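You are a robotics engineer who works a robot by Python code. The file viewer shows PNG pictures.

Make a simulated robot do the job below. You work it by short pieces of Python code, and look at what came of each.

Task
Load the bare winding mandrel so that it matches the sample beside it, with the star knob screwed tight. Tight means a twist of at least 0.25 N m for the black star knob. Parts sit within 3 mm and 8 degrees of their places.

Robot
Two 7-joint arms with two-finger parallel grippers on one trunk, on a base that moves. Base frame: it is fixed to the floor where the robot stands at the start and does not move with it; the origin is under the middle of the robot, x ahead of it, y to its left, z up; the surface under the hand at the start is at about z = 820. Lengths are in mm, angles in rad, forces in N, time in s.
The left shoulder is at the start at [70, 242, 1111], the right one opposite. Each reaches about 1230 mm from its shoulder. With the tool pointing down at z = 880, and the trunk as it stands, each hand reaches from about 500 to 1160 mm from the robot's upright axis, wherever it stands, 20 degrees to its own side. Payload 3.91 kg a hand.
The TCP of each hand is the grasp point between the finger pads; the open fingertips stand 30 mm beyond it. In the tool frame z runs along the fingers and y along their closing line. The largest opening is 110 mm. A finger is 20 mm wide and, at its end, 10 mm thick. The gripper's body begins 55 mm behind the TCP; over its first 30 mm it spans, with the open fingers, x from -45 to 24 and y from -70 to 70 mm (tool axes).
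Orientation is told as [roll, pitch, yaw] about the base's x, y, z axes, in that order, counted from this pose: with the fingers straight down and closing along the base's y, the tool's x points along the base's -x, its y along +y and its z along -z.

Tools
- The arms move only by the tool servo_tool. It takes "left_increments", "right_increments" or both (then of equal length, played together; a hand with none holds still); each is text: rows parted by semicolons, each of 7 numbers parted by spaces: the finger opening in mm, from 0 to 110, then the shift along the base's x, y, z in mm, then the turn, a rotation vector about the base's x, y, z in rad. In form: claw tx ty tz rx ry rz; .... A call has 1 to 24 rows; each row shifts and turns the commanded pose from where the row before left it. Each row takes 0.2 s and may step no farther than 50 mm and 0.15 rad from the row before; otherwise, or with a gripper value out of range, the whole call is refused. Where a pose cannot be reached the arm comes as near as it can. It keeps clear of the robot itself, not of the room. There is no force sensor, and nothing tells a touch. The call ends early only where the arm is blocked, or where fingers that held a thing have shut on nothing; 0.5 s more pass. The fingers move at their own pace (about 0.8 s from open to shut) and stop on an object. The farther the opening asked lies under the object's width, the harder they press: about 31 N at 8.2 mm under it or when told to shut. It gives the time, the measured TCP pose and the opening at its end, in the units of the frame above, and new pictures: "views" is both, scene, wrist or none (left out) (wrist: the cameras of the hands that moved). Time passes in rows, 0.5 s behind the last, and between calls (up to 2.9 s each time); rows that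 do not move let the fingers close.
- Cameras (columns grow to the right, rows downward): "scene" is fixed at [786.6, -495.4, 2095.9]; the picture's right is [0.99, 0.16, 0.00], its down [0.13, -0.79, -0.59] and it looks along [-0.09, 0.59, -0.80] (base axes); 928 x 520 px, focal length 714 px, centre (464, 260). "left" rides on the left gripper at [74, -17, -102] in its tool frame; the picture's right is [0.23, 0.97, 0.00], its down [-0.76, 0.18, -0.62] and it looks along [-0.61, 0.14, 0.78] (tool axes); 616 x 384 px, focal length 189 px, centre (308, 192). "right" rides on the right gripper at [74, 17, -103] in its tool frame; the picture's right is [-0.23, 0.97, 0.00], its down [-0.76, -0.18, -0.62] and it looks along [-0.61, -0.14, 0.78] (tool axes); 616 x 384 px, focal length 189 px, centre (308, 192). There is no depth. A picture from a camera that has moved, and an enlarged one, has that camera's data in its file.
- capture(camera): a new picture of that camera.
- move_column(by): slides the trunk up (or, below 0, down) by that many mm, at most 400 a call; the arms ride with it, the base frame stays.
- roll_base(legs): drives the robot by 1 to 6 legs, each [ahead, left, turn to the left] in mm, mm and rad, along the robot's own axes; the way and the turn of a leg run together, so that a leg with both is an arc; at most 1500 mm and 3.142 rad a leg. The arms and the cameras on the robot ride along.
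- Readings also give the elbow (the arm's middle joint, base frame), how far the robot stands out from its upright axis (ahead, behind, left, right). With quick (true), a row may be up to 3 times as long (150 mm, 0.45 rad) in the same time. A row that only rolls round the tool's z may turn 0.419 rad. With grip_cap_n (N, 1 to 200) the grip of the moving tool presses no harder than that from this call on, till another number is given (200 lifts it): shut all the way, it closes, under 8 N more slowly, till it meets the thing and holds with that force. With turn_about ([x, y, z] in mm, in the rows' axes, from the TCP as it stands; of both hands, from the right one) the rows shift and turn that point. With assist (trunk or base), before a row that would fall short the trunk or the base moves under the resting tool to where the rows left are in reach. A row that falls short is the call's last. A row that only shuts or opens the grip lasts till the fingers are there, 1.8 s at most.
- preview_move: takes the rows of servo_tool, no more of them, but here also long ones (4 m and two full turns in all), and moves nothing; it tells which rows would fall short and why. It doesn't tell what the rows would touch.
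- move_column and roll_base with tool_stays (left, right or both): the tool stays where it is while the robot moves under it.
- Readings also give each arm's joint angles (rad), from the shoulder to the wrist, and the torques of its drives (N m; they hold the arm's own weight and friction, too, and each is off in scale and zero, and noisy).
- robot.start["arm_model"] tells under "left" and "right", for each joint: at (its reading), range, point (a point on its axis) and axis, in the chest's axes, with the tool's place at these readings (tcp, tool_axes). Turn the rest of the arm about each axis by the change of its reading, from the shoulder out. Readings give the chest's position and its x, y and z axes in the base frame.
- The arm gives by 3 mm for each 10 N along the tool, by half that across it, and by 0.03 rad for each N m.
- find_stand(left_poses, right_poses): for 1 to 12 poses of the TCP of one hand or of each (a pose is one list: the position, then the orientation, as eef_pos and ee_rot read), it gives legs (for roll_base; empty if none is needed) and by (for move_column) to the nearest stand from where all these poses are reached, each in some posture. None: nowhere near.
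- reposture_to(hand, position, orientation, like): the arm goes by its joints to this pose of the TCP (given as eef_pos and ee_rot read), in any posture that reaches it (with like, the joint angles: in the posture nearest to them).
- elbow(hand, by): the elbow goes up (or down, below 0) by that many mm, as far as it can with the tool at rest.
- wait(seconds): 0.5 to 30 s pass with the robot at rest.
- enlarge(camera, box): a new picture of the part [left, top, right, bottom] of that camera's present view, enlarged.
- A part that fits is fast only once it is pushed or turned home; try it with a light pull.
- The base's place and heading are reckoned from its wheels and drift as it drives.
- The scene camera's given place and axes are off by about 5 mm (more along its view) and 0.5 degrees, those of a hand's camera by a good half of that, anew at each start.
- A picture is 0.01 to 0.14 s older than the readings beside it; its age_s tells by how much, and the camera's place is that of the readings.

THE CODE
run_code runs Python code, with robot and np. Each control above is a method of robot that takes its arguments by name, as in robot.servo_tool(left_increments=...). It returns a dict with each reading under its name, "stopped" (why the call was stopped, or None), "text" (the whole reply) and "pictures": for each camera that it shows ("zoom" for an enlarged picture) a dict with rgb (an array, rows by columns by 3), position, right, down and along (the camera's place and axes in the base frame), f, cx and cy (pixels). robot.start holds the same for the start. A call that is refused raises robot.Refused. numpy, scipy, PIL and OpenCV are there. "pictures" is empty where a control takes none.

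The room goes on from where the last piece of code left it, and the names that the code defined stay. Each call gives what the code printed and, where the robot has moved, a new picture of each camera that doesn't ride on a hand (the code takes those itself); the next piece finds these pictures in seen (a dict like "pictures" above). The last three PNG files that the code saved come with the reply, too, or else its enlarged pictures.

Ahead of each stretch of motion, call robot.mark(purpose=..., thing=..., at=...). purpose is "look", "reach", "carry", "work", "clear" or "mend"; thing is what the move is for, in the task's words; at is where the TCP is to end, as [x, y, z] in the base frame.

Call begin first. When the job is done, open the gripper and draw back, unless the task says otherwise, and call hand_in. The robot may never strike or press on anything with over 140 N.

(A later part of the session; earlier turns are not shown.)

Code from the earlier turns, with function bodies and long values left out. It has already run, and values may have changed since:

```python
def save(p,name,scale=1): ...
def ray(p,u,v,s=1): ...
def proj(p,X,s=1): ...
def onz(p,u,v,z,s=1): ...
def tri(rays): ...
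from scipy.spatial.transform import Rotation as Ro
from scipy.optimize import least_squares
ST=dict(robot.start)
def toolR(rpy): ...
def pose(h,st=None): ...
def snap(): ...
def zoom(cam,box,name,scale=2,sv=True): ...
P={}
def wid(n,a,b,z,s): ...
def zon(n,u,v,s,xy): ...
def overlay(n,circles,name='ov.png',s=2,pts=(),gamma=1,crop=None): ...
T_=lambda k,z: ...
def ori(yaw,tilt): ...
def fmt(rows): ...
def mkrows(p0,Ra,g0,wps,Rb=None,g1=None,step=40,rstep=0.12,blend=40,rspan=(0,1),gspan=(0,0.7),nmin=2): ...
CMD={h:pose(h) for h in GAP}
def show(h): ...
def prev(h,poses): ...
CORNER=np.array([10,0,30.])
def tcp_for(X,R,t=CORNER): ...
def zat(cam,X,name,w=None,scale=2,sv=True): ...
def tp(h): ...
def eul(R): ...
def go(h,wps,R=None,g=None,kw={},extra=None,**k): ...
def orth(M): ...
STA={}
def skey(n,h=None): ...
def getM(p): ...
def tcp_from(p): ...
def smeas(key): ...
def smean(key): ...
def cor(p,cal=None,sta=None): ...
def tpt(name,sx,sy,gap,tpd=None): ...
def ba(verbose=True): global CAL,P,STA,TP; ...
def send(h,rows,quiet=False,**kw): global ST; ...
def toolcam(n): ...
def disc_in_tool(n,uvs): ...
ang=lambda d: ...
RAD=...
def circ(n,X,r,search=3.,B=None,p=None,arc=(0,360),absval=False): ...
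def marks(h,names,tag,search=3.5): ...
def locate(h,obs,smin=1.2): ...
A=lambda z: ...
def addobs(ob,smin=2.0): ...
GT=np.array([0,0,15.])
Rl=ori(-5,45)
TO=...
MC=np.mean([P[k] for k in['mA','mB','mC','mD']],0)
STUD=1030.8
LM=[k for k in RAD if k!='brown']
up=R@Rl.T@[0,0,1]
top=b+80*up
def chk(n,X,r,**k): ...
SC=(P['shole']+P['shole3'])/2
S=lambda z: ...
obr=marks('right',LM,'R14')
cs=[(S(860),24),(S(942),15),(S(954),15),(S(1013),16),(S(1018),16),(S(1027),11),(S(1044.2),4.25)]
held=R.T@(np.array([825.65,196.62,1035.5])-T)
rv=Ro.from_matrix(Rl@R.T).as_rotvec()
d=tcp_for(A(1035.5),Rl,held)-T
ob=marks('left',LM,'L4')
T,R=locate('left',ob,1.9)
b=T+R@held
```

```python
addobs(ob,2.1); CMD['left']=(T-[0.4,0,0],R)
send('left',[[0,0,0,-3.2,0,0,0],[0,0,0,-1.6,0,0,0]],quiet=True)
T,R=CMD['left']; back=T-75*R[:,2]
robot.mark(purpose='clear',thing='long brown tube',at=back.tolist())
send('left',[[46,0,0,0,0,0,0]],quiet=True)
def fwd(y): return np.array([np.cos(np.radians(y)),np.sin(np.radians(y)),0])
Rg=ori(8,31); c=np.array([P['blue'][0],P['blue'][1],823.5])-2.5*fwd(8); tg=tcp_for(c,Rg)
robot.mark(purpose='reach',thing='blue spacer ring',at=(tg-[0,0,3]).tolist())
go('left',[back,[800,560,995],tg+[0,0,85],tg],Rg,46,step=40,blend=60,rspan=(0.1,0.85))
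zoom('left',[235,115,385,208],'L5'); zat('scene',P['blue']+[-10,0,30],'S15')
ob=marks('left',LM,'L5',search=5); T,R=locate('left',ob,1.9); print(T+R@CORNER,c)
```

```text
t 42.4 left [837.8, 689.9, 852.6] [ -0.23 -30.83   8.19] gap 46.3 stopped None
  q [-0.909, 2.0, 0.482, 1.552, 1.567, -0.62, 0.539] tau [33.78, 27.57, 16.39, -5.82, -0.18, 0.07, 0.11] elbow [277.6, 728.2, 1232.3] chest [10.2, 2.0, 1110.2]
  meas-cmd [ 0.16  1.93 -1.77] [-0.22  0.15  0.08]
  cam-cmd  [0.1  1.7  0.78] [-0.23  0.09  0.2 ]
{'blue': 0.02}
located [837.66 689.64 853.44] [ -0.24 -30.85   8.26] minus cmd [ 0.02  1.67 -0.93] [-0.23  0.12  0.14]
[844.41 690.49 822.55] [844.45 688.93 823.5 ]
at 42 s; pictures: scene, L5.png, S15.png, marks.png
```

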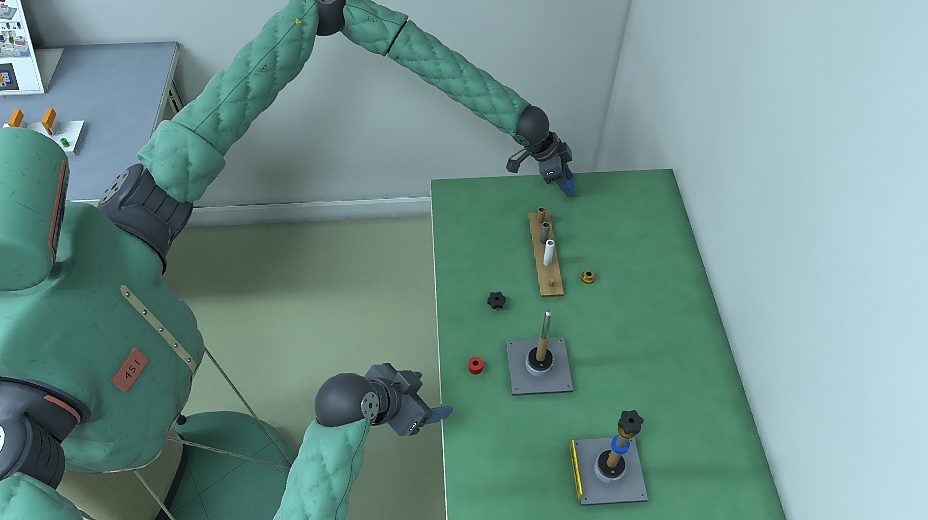

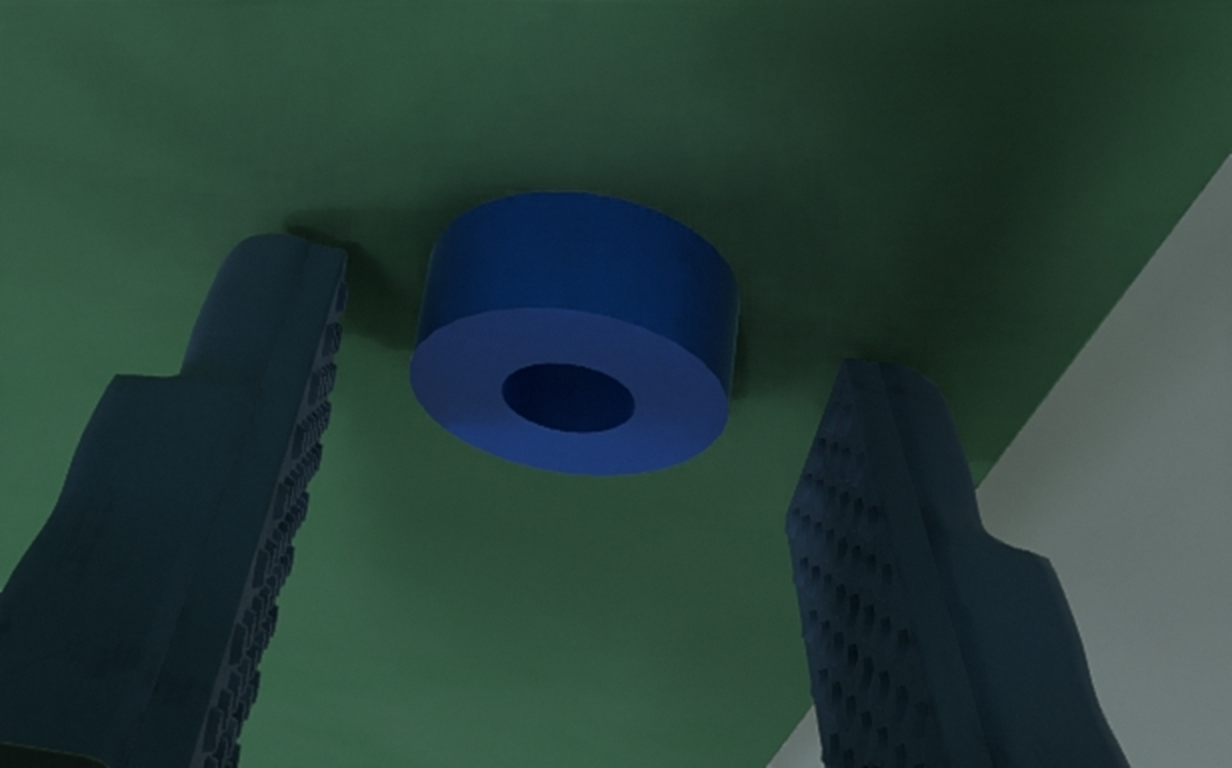

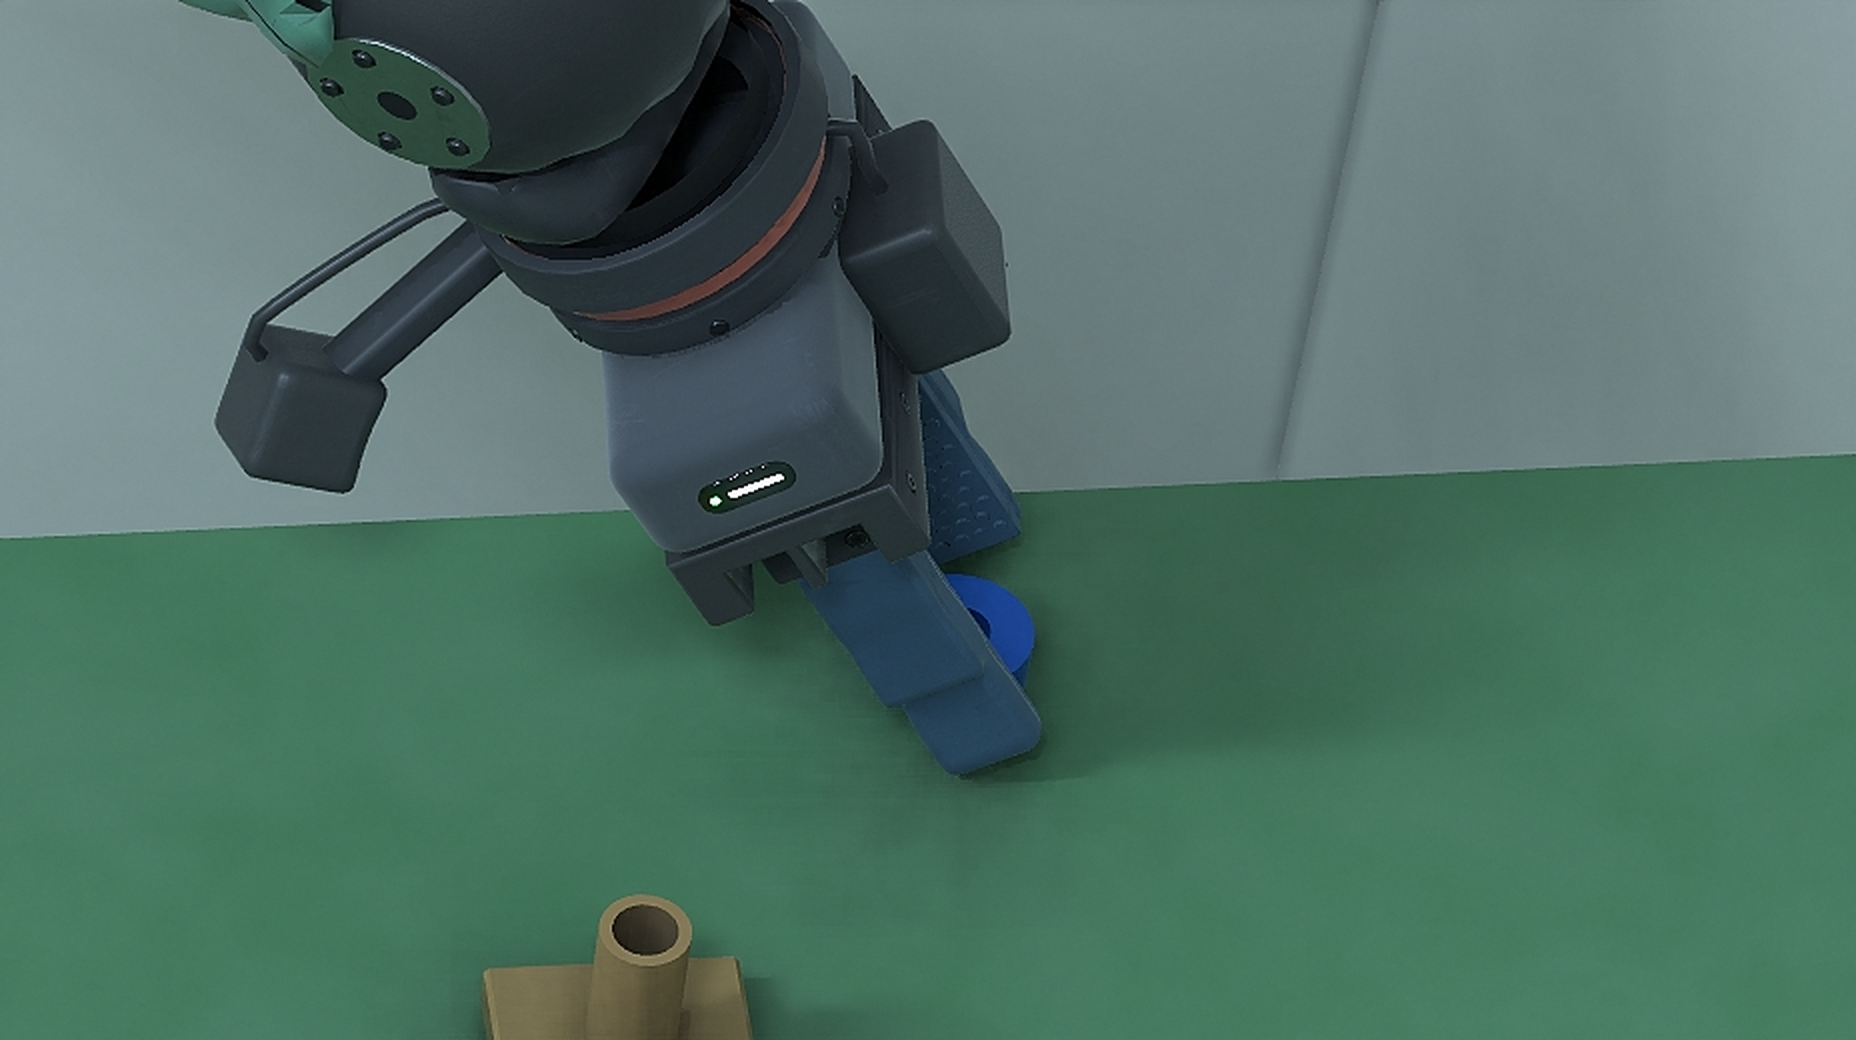

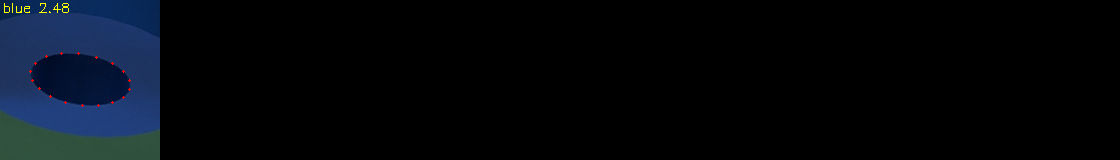

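```python
def locate(h,obs,smin=1.9,to=()):
    obs={k:o for k,o in obs.items() if o[4]>smin}; key=(h,ST['clock']); T0,Rb=smean(key); ms=smeas(key)
    def un(x): return (T0+x[:3],Ro.from_rotvec(x[3:]).as_matrix()@Rb)
    def f(x):
        S=un(x); r=[]
        for k,(n,a,b,s,_) in obs.items():
            o,d=ray(cor(n,None,{key:S}),a,b,s); v=P[k]-o; r.append((v-d*(v@d))/0.15)
        for n,a,b,s,t,sx,sy in to:
            o,d=ray(cor(n),a,b,s); v=S[0]+S[1]@tpt(t,sx,sy,ST[h+'_finger_gap'])-o; r.append((v-d*(v@d))/0.3)
        for T,R in ms: r+=[(S[0]-T)/0.9,Ro.from_matrix(S[1]@R.T).as_rotvec()/0.002]
        return np.concatenate(r)
    s=least_squares(f,np.zeros(6),x_scale='jac',loss='soft_l1',f_scale=2); STA[key]=un(s.x)
    print({k:round(float(np.linalg.norm(s.fun[3*i:3*i+3])*.15),2) for i,k in enumerate(obs)})
    print('located',STA[key][0],eul(STA[key][1]),'minus cmd',STA[key][0]-CMD[h][0],np.degrees(Ro.from_matrix(STA[key][1]@CMD[h][1].T).as_rotvec()))
    return STA[key]
T,R=locate('left',ob,to=[('S15',1020,535,2,'pad',-1,1),('S15',912,482,2,'s1',1,-1),('S15',905,401,2,'s2',1,-1)]); print(T+R@CORNER,c)
overlay('L5',[(P['blue'],15),(P['blue']-[0,0,12],15)],gamma=0.6,crop=(300,130,900,530))
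```

```text
{'blue': 0.01}
located [837.23 689.54 853.67] [ -0.27 -30.84   8.27] minus cmd [-0.41  1.58 -0.69] [-0.25  0.13  0.14]
[843.98 690.38 822.79] [844.45 688.93 823.5 ]
at 42 s; pictures: ov.png
```

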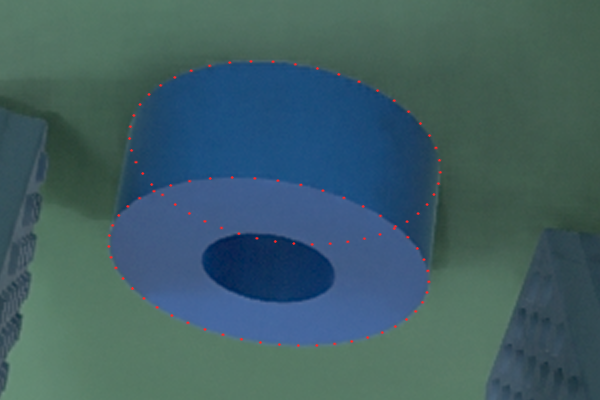

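```python
CMD['left']=(T,R); rv=Ro.from_matrix(Rg@R.T).as_rotvec()
send('left',[[40,0.5,-1.35,-2.1,*rv],[0,0,0,0,0,0,0]],grip_cap_n=15)
T,R=CMD['left']; held=R.T@(P['blue']-[0,0,12]-T); print(held); Rgr=R
zoom('left',[235,115,385,208],'L6')
Rp=ori(-5,31); tgt=tcp_for(A(STUD+5),Rp,held)
robot.mark(purpose='carry',thing='blue spacer ring onto the mandrel',at=tcp_for(A(940),Rp,held).tolist())
rows=np.r_[[[0,0,0,2,0,0,0],[0,0,0,4,0,0,0]],mkrows(T+[0,0,6],R,0,[T+[0,0,120],tgt+[0,100,18],tgt+[0,0,18],tgt],Rp,0,step=42,blend=70,rspan=(0.1,0.9))]
print(len(rows)); send('left',rows)
zoom('left',[235,115,385,208],'L7'); zat('scene',A(STUD+10),'S16');
```

```text
t 43.9 left [838.5, 687.5, 851.6] [  0.23 -31.17   7.91] gap 28.7 stopped None
  q [-0.913, 2.004, 0.478, 1.555, 1.555, -0.611, 0.552] tau [33.92, 26.0, 14.94, -7.03, -0.26, 0.05, 0.11] elbow [282.7, 725.2, 1234.0] chest [10.1, 1.8, 1110.2]
  meas-cmd [ 0.77 -0.69  0.03] [ 0.22 -0.14  0.03]
[ 8.22 -0.21 31.66]
20
t 48.4 left [818.4, 198.6, 1069.5] [  0.   -31.17  -5.21] gap 28.7 stopped None
  q [-0.826, 2.435, 0.853, 1.932, 1.522, -0.929, 1.103] tau [42.49, 13.03, 15.34, -8.53, -0.59, -0.17, 0.14] elbow [403.5, 573.0, 1384.5] chest [9.8, 1.0, 1109.8]
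  meas-cmd [ 0.54 -0.01  2.33] [-0.02 -0.17 -0.21]
at 48 s; pictures: scene, L6.png, L7.png, S16.png
```

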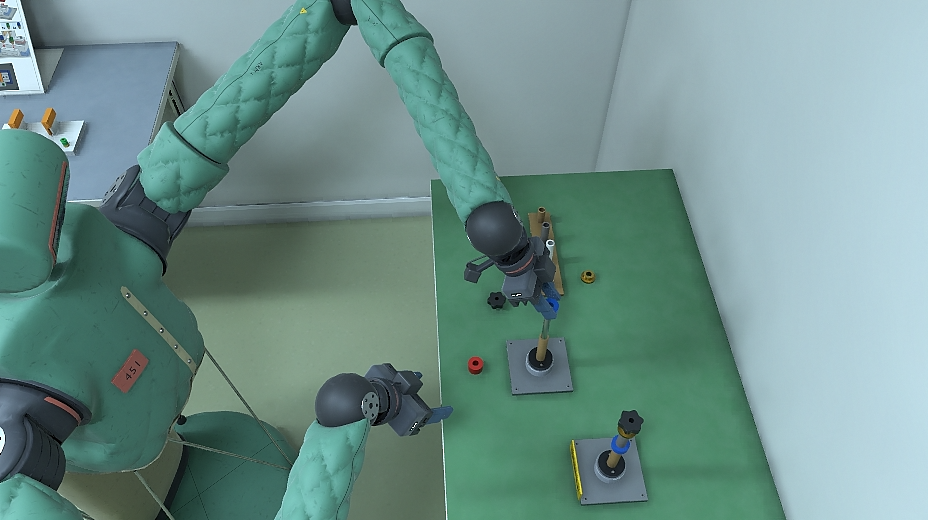

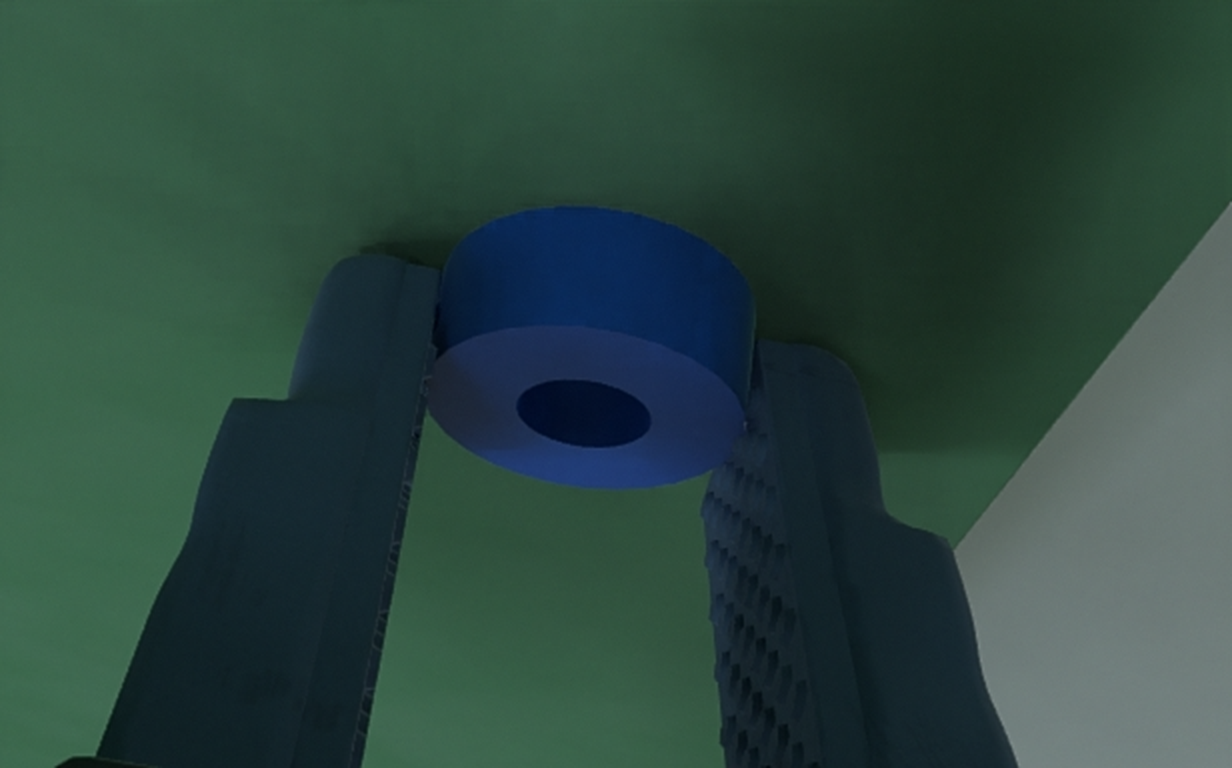

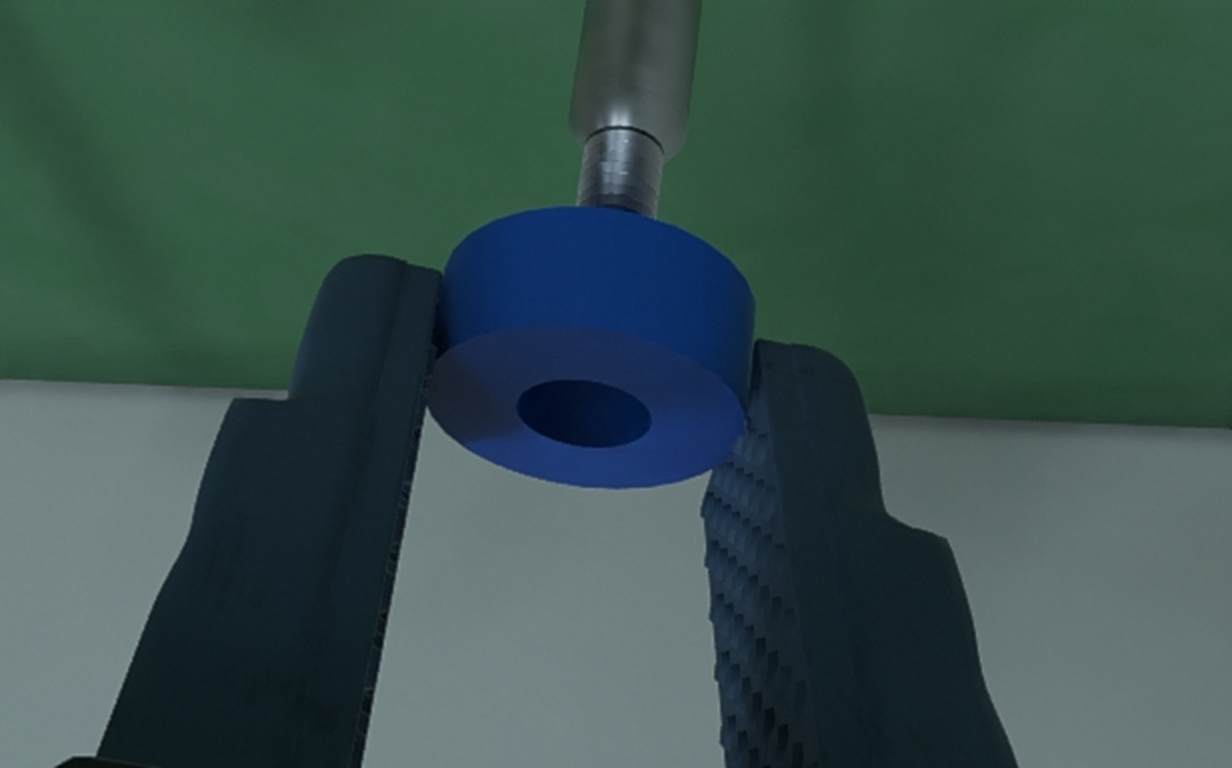

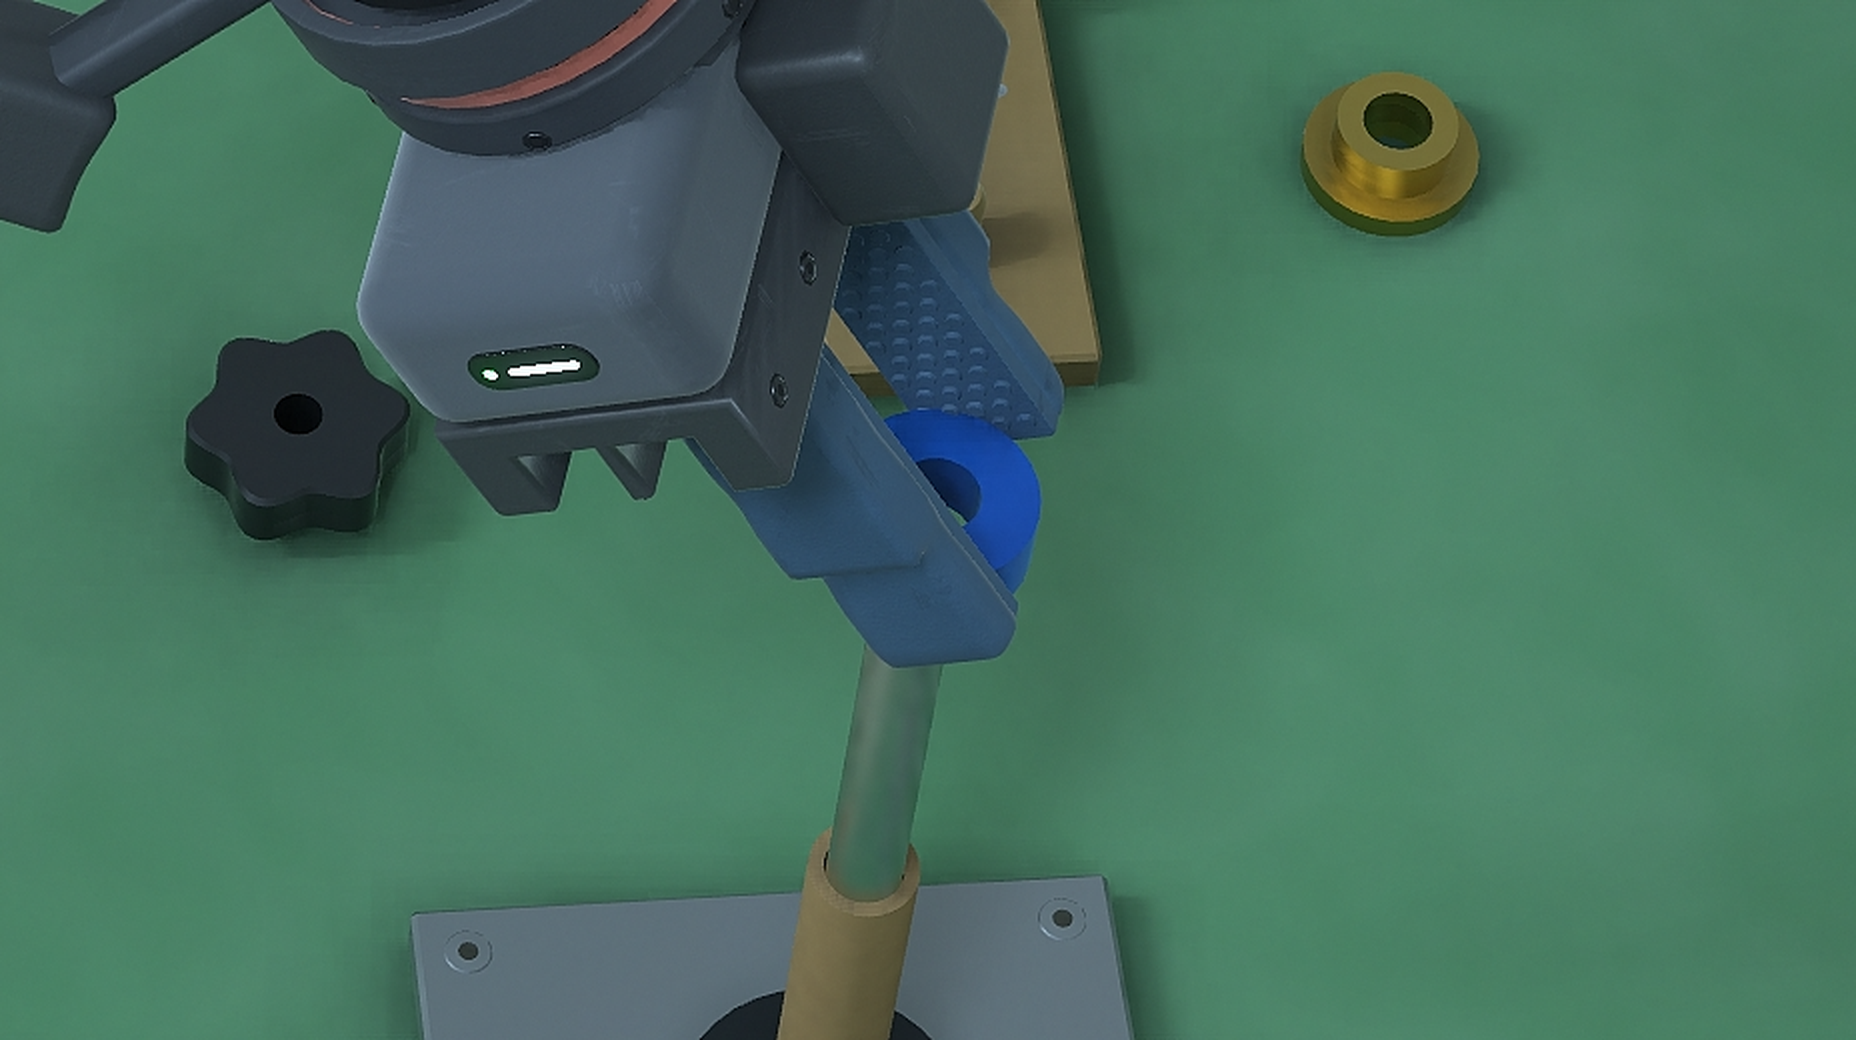

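```python
LM=[k for k in LM if k!='blue']
ob=marks('left',LM,'L7'); to=[('S16',779,390,2,'s1',1,-1),('S16',809,267,2,'s2',1,-1)]
T,R=locate('left',ob,to=to); addobs(ob,2.1); TO+=[(n,a,b,s,'left',t,x,y) for n,a,b,s,t,x,y in to]
def part_top(nl,ns,X,r,rs,arc):
    c1,s1,_=circ(nl,X,r,2.5); c2,s2,_=circ(ns,X,rs,2.5,arc=arc,absval=True)
    Y,e=tri([ray(cor(nl),*c1),ray(cor(ns),*c2)]); print('model',X,'seen',Y,e,round(s1,2),round(s2,2),'axis',MC[:2]); return Y
Y=part_top('L7','S16',T+R@held+[0,0,12],6.3,15,(-30,125))
overlay('L7',[(A(1005),6),(A(1015),6),(A(1019.7),4),(Y,15)],s=3,crop=(550,0,1250,800),gamma=0.7)
```

```text
{'mC': 0.01, 'mD': 0.0, 'shole': 0.06, 'shole2': 0.08, 'white': 0.05, 'brass': 0.04, 'sknob': 0.16}
located [ 818.95  197.75 1068.66] [  0.14 -31.12  -5.22] minus cmd [ 1.09 -0.86  1.49] [ 0.11 -0.13 -0.15]
model [ 828.23  196.77 1049.31] seen [ 827.94  196.95 1048.82] [0.09 0.09] 2.37 2.04 axis [827.06 197.59]
at 48 s; pictures: marks.png, ov.png
```

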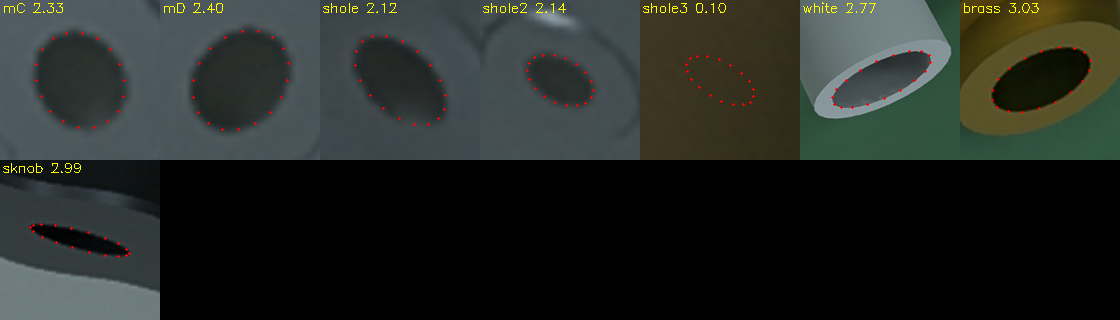

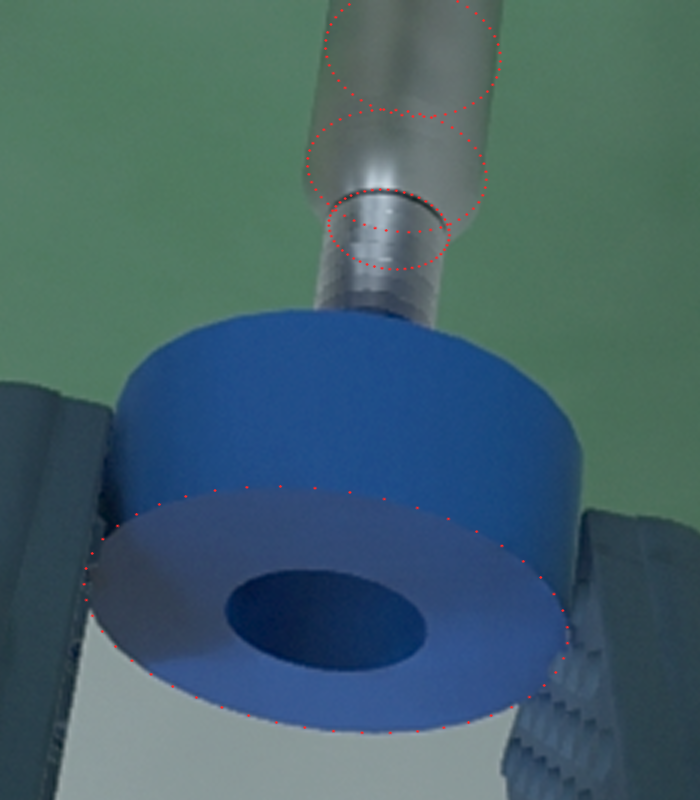

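```python
CMD['left']=(T,R)
zs=(5,5,4,4,6,10,14,16,14,9,4.5,1.8); print(sum(zs)+3)
send('left',[[0,-0.88,0.55,-3,0,0,0]]+[[0,0,0,-z,0,0,0] for z in zs])
zoom('left',[235,115,385,208],'L8',scale=1); zat('right',A(965),'R16',w=160,scale=1.5);
```

```text
96.3
t 51.2 left [819.1, 197.9, 971.5] [  0.4  -31.17  -5.27] gap 28.7 stopped None
  q [-0.932, 2.45, 0.801, 1.96, 1.344, -0.85, 1.239] tau [40.33, 12.88, 16.43, -7.37, -0.51, 0.46, -0.07] elbow [434.5, 566.8, 1350.2] chest [10.5, -0.0, 1110.7]
  meas-cmd [ 1.03 -0.4  -0.86] [ 0.22 -0.07  0.08]
at 51 s; pictures: scene, L8.png, R16.png
```

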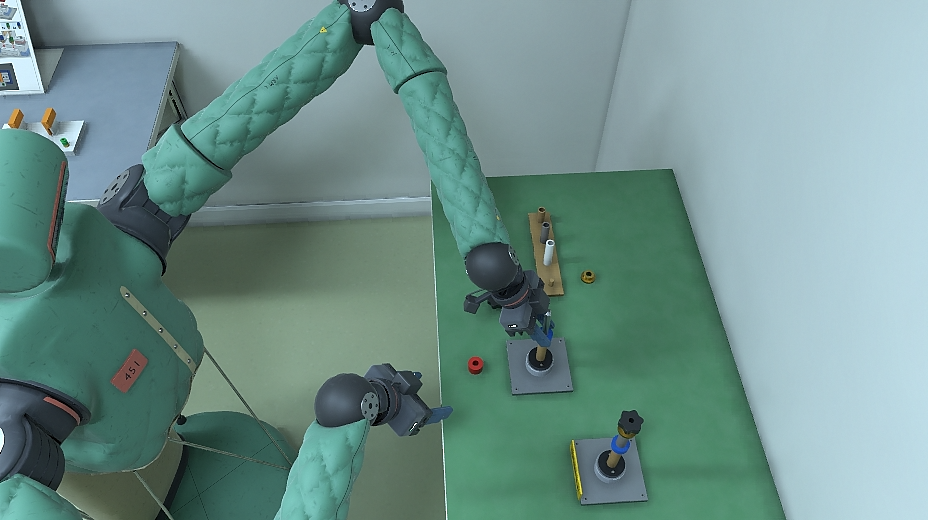

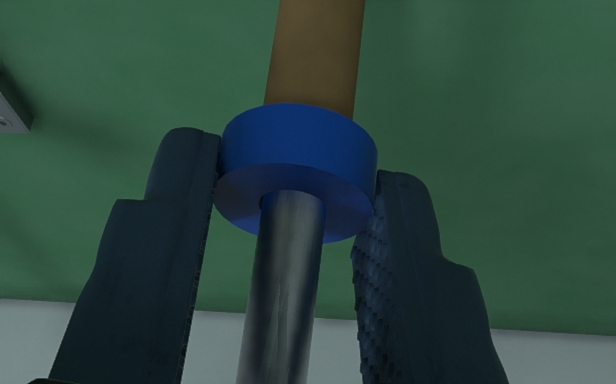

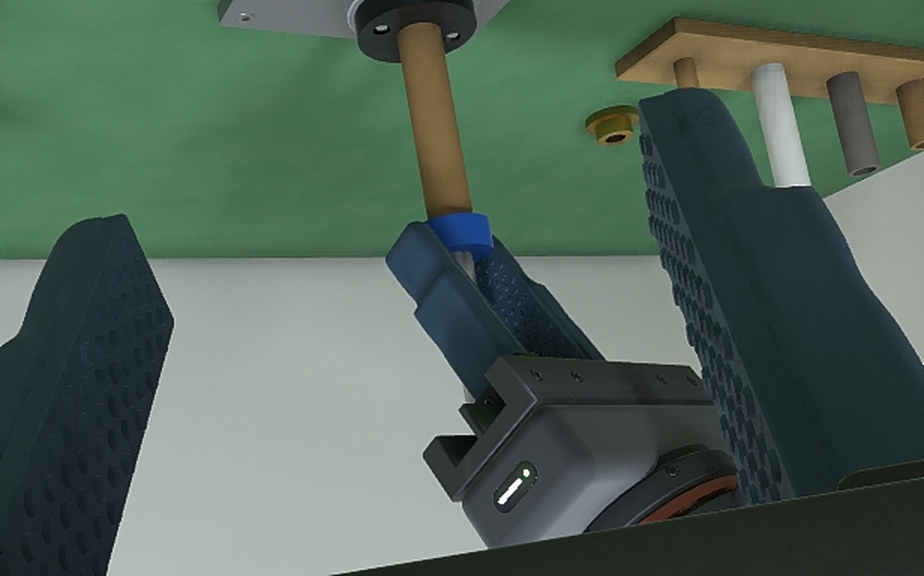

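```python
T,R=CMD['left']; back=T+[-65,5,60]
robot.mark(purpose='clear',thing='blue spacer ring',at=back.tolist())
send('left',[[48,0,0,0,0,0,0]],quiet=True)
Rg=ori(2,45); tg=tcp_for([P['grey'][0],P['grey'][1]-0.6,868],Rg,GT)
robot.mark(purpose='reach',thing='grey tube',at=tg.tolist())
go('left',[back,tg-90*Rg[:,2],tg],Rg,40,step=38,blend=45,rspan=(0.15,0.8),gspan=(0.4,0))
zoom('left',[200,85,420,222],'L9',scale=1.5); zat('scene',P['grey']+[-30,0,10],'S17')
ob=marks('left',LM,'L9',search=5); T,R=locate('left',ob,1.9); print(T+R@GT,P['grey'])
```

```text
t 56.1 left [795.3, 509.7, 874.4] [  0.46 -44.92   1.78] gap 39.6 stopped None
  q [-0.897, 1.955, 0.555, 1.953, 0.833, -0.641, 1.215] tau [30.63, 24.36, 16.52, -3.95, -0.64, -0.06, -0.18] elbow [259.0, 737.7, 1224.7] chest [7.8, 0.5, 1110.6]
  meas-cmd [-0.1  -0.05 -4.21] [0.32 0.09 0.1 ]
  cam-cmd  [-0.33 -0.64 -3.03] [0.36 0.12 0.21]
{'mD': 0.02, 'grey': 0.05, 'short': 0.02}
located [795.15 509.81 875.38] [  0.52 -44.9    1.79] minus cmd [-0.24  0.06 -3.22] [0.36 0.11 0.16]
[805.73 510.28 864.76] [806.   510.72 887.25]
at 56 s; pictures: scene, L9.png, S17.png, marks.png
```

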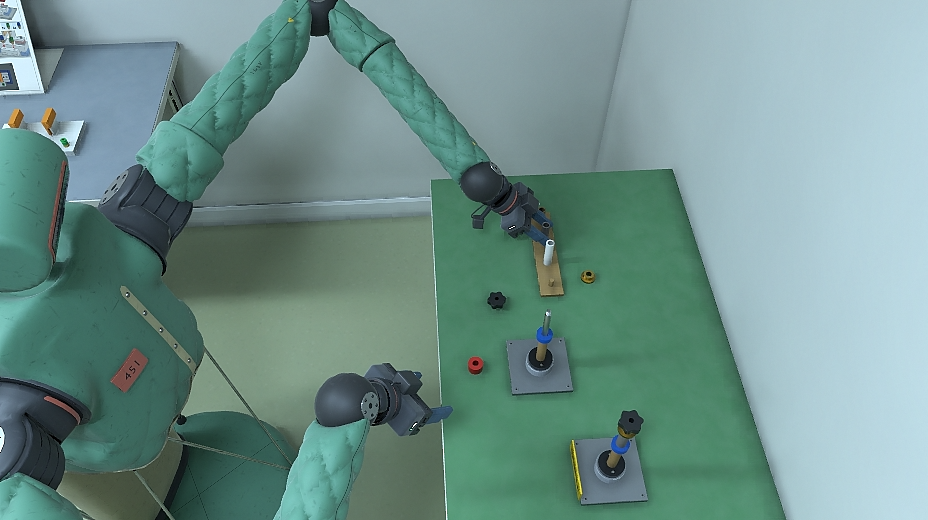

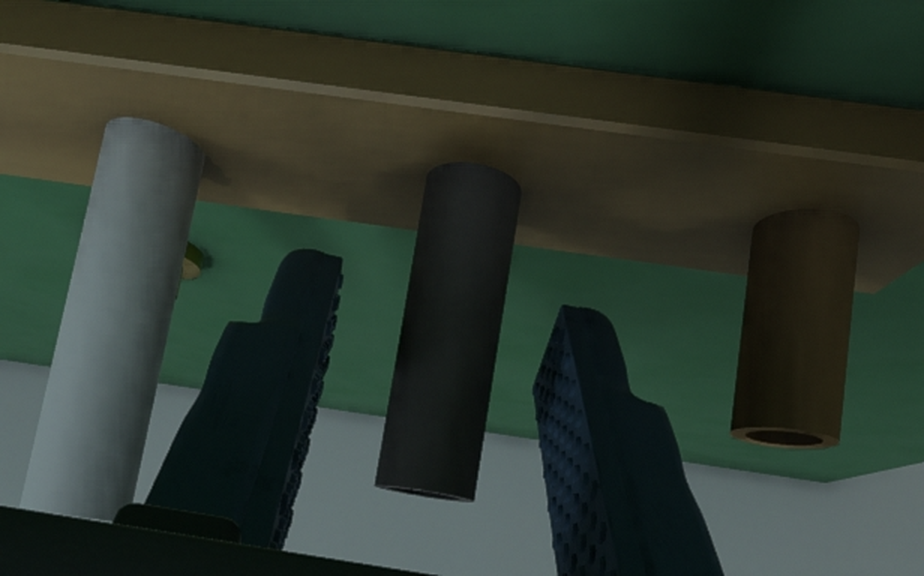

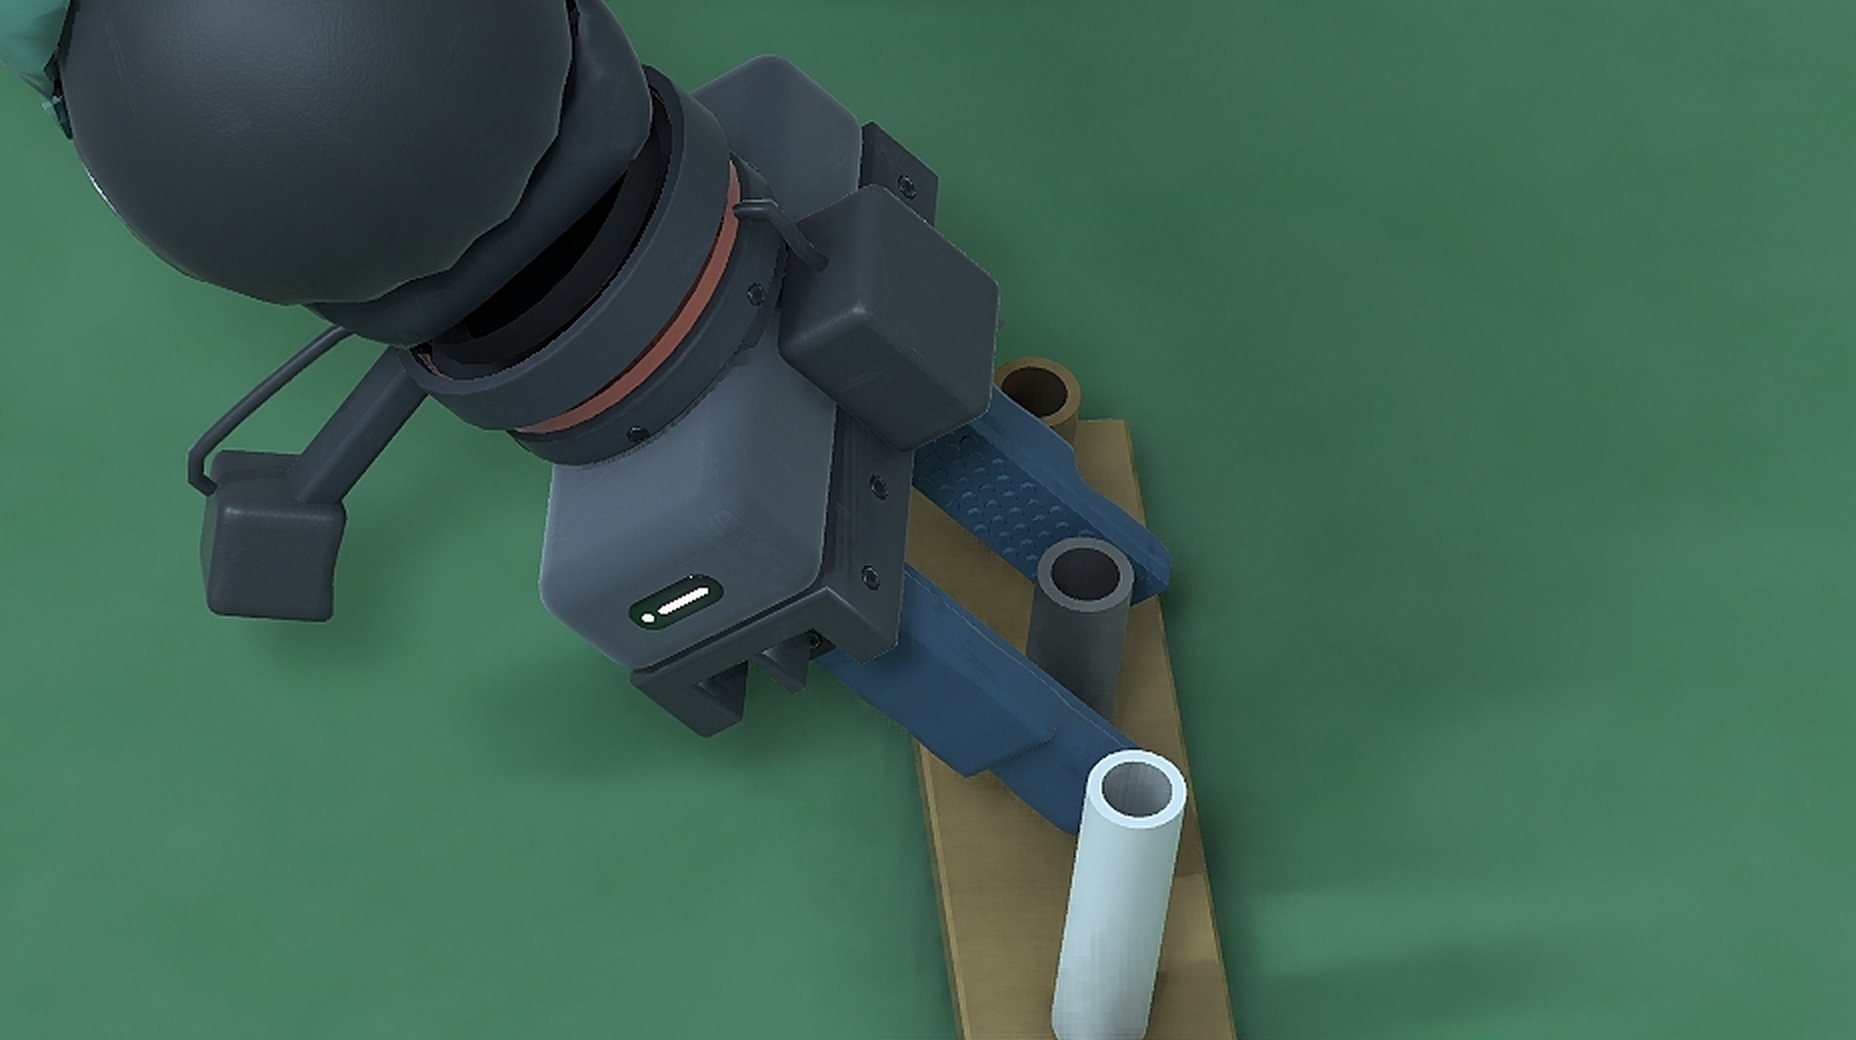

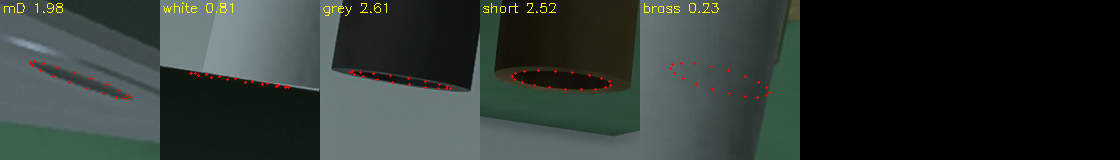

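```python
to=[('S17',907,186,2,'s1',1,1),('S17',870,577,2,'s1',1,-1),('S17',879,486,2,'s2',1,-1)]
T,R=locate('left',ob,to=to); addobs(ob,1.95); TO+=[(n,a,b,s,'left',t,x,y) for n,a,b,s,t,x,y in to]
CMD['left']=(T,R); rv=Ro.from_matrix(Rg@R.T).as_rotvec()*0.6; d=P['grey']-(T+Rg@GT); print(d)
send('left',[[30,d[0],d[1],0,*rv],[0,0,0,0,0,0,0]],grip_cap_n=15)
T,R=CMD['left']; held=R.T@(P['grey']-[0,0,57]-T); print(held)
zoom('left',[200,85,420,222],'L10',sv=False)
Rp=Ro.from_euler('z',-7,degrees=True).as_matrix()@R; tgt=tcp_for(A(STUD+4),Rp,held)
robot.mark(purpose='carry',thing='grey tube onto the mandrel',at=tcp_for(A(952),Rp,held).tolist())
go('left',[T+[0,0,160],tgt+[0,80,18],tgt+[0,0,18],tgt],Rp,step=36,blend=70,rspan=(0.15,0.9))
zoom('left',[200,85,420,222],'L11',sv=False); zat('scene',A(STUD+30),'S18');
LM=[k for k in LM if k!='grey']; ob=marks('left',LM,'L11'); T,R=locate('left',ob)
b=T+R@held; print(b); overlay('L11',[(A(1005),6),(A(1015),6),(A(1019.7),4),(b,8.75),(b+[0,0,57],8.75)],s=3,crop=(650,0,1250,1100),gamma=0.7)
```

```text
{'mD': 0.04, 'grey': 0.04, 'short': 0.04}
located [795.08 509.81 875.4 ] [  0.52 -44.91   1.8 ] minus cmd [-0.32  0.06 -3.21] [0.37 0.1  0.17]
[ 0.32  0.54 22.45]
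t 58.2 left [796.3, 508.8, 875.7] [ -0.17 -44.98   2.41] gap 16.7 stopped None
  q [-0.897, 1.953, 0.557, 1.951, 0.836, -0.635, 1.218] tau [30.71, 24.21, 17.08, -2.25, -0.69, 0.1, 0.13] elbow [261.9, 735.7, 1222.0] chest [7.8, 0.7, 1110.7]
  meas-cmd [ 0.9  -1.55  0.3 ] [-0.27 -0.02  0.22]
[24.4  -0.13 39.44]
t 62.1 left [817.4, 199.1, 1083.6] [ -0.46 -45.32  -4.81] gap 16.7 stopped None
  q [-0.757, 2.426, 0.773, 2.03, 1.173, -0.81, 1.393] tau [39.12, 15.01, 14.94, -9.33, -0.57, 0.09, 0.01] elbow [379.6, 576.7, 1401.6] chest [10.2, 0.2, 1110.3]
  meas-cmd [0.9  0.58 3.65] [-0.5  -0.31 -0.21]
  cam-cmd  [1.91 0.06 4.2 ] [-0.51 -0.34 -0.14]
{'shole2': 0.13, 'brass': 0.09, 'sknob': 0.12}
located [ 816.98  198.38 1084.04] [ -0.37 -45.34  -4.85] minus cmd [ 0.48 -0.13  4.09] [-0.44 -0.33 -0.18]
[ 827.8   197.08 1038.96]
at 62 s; pictures: scene, S18.png, marks.png, ov.png
```

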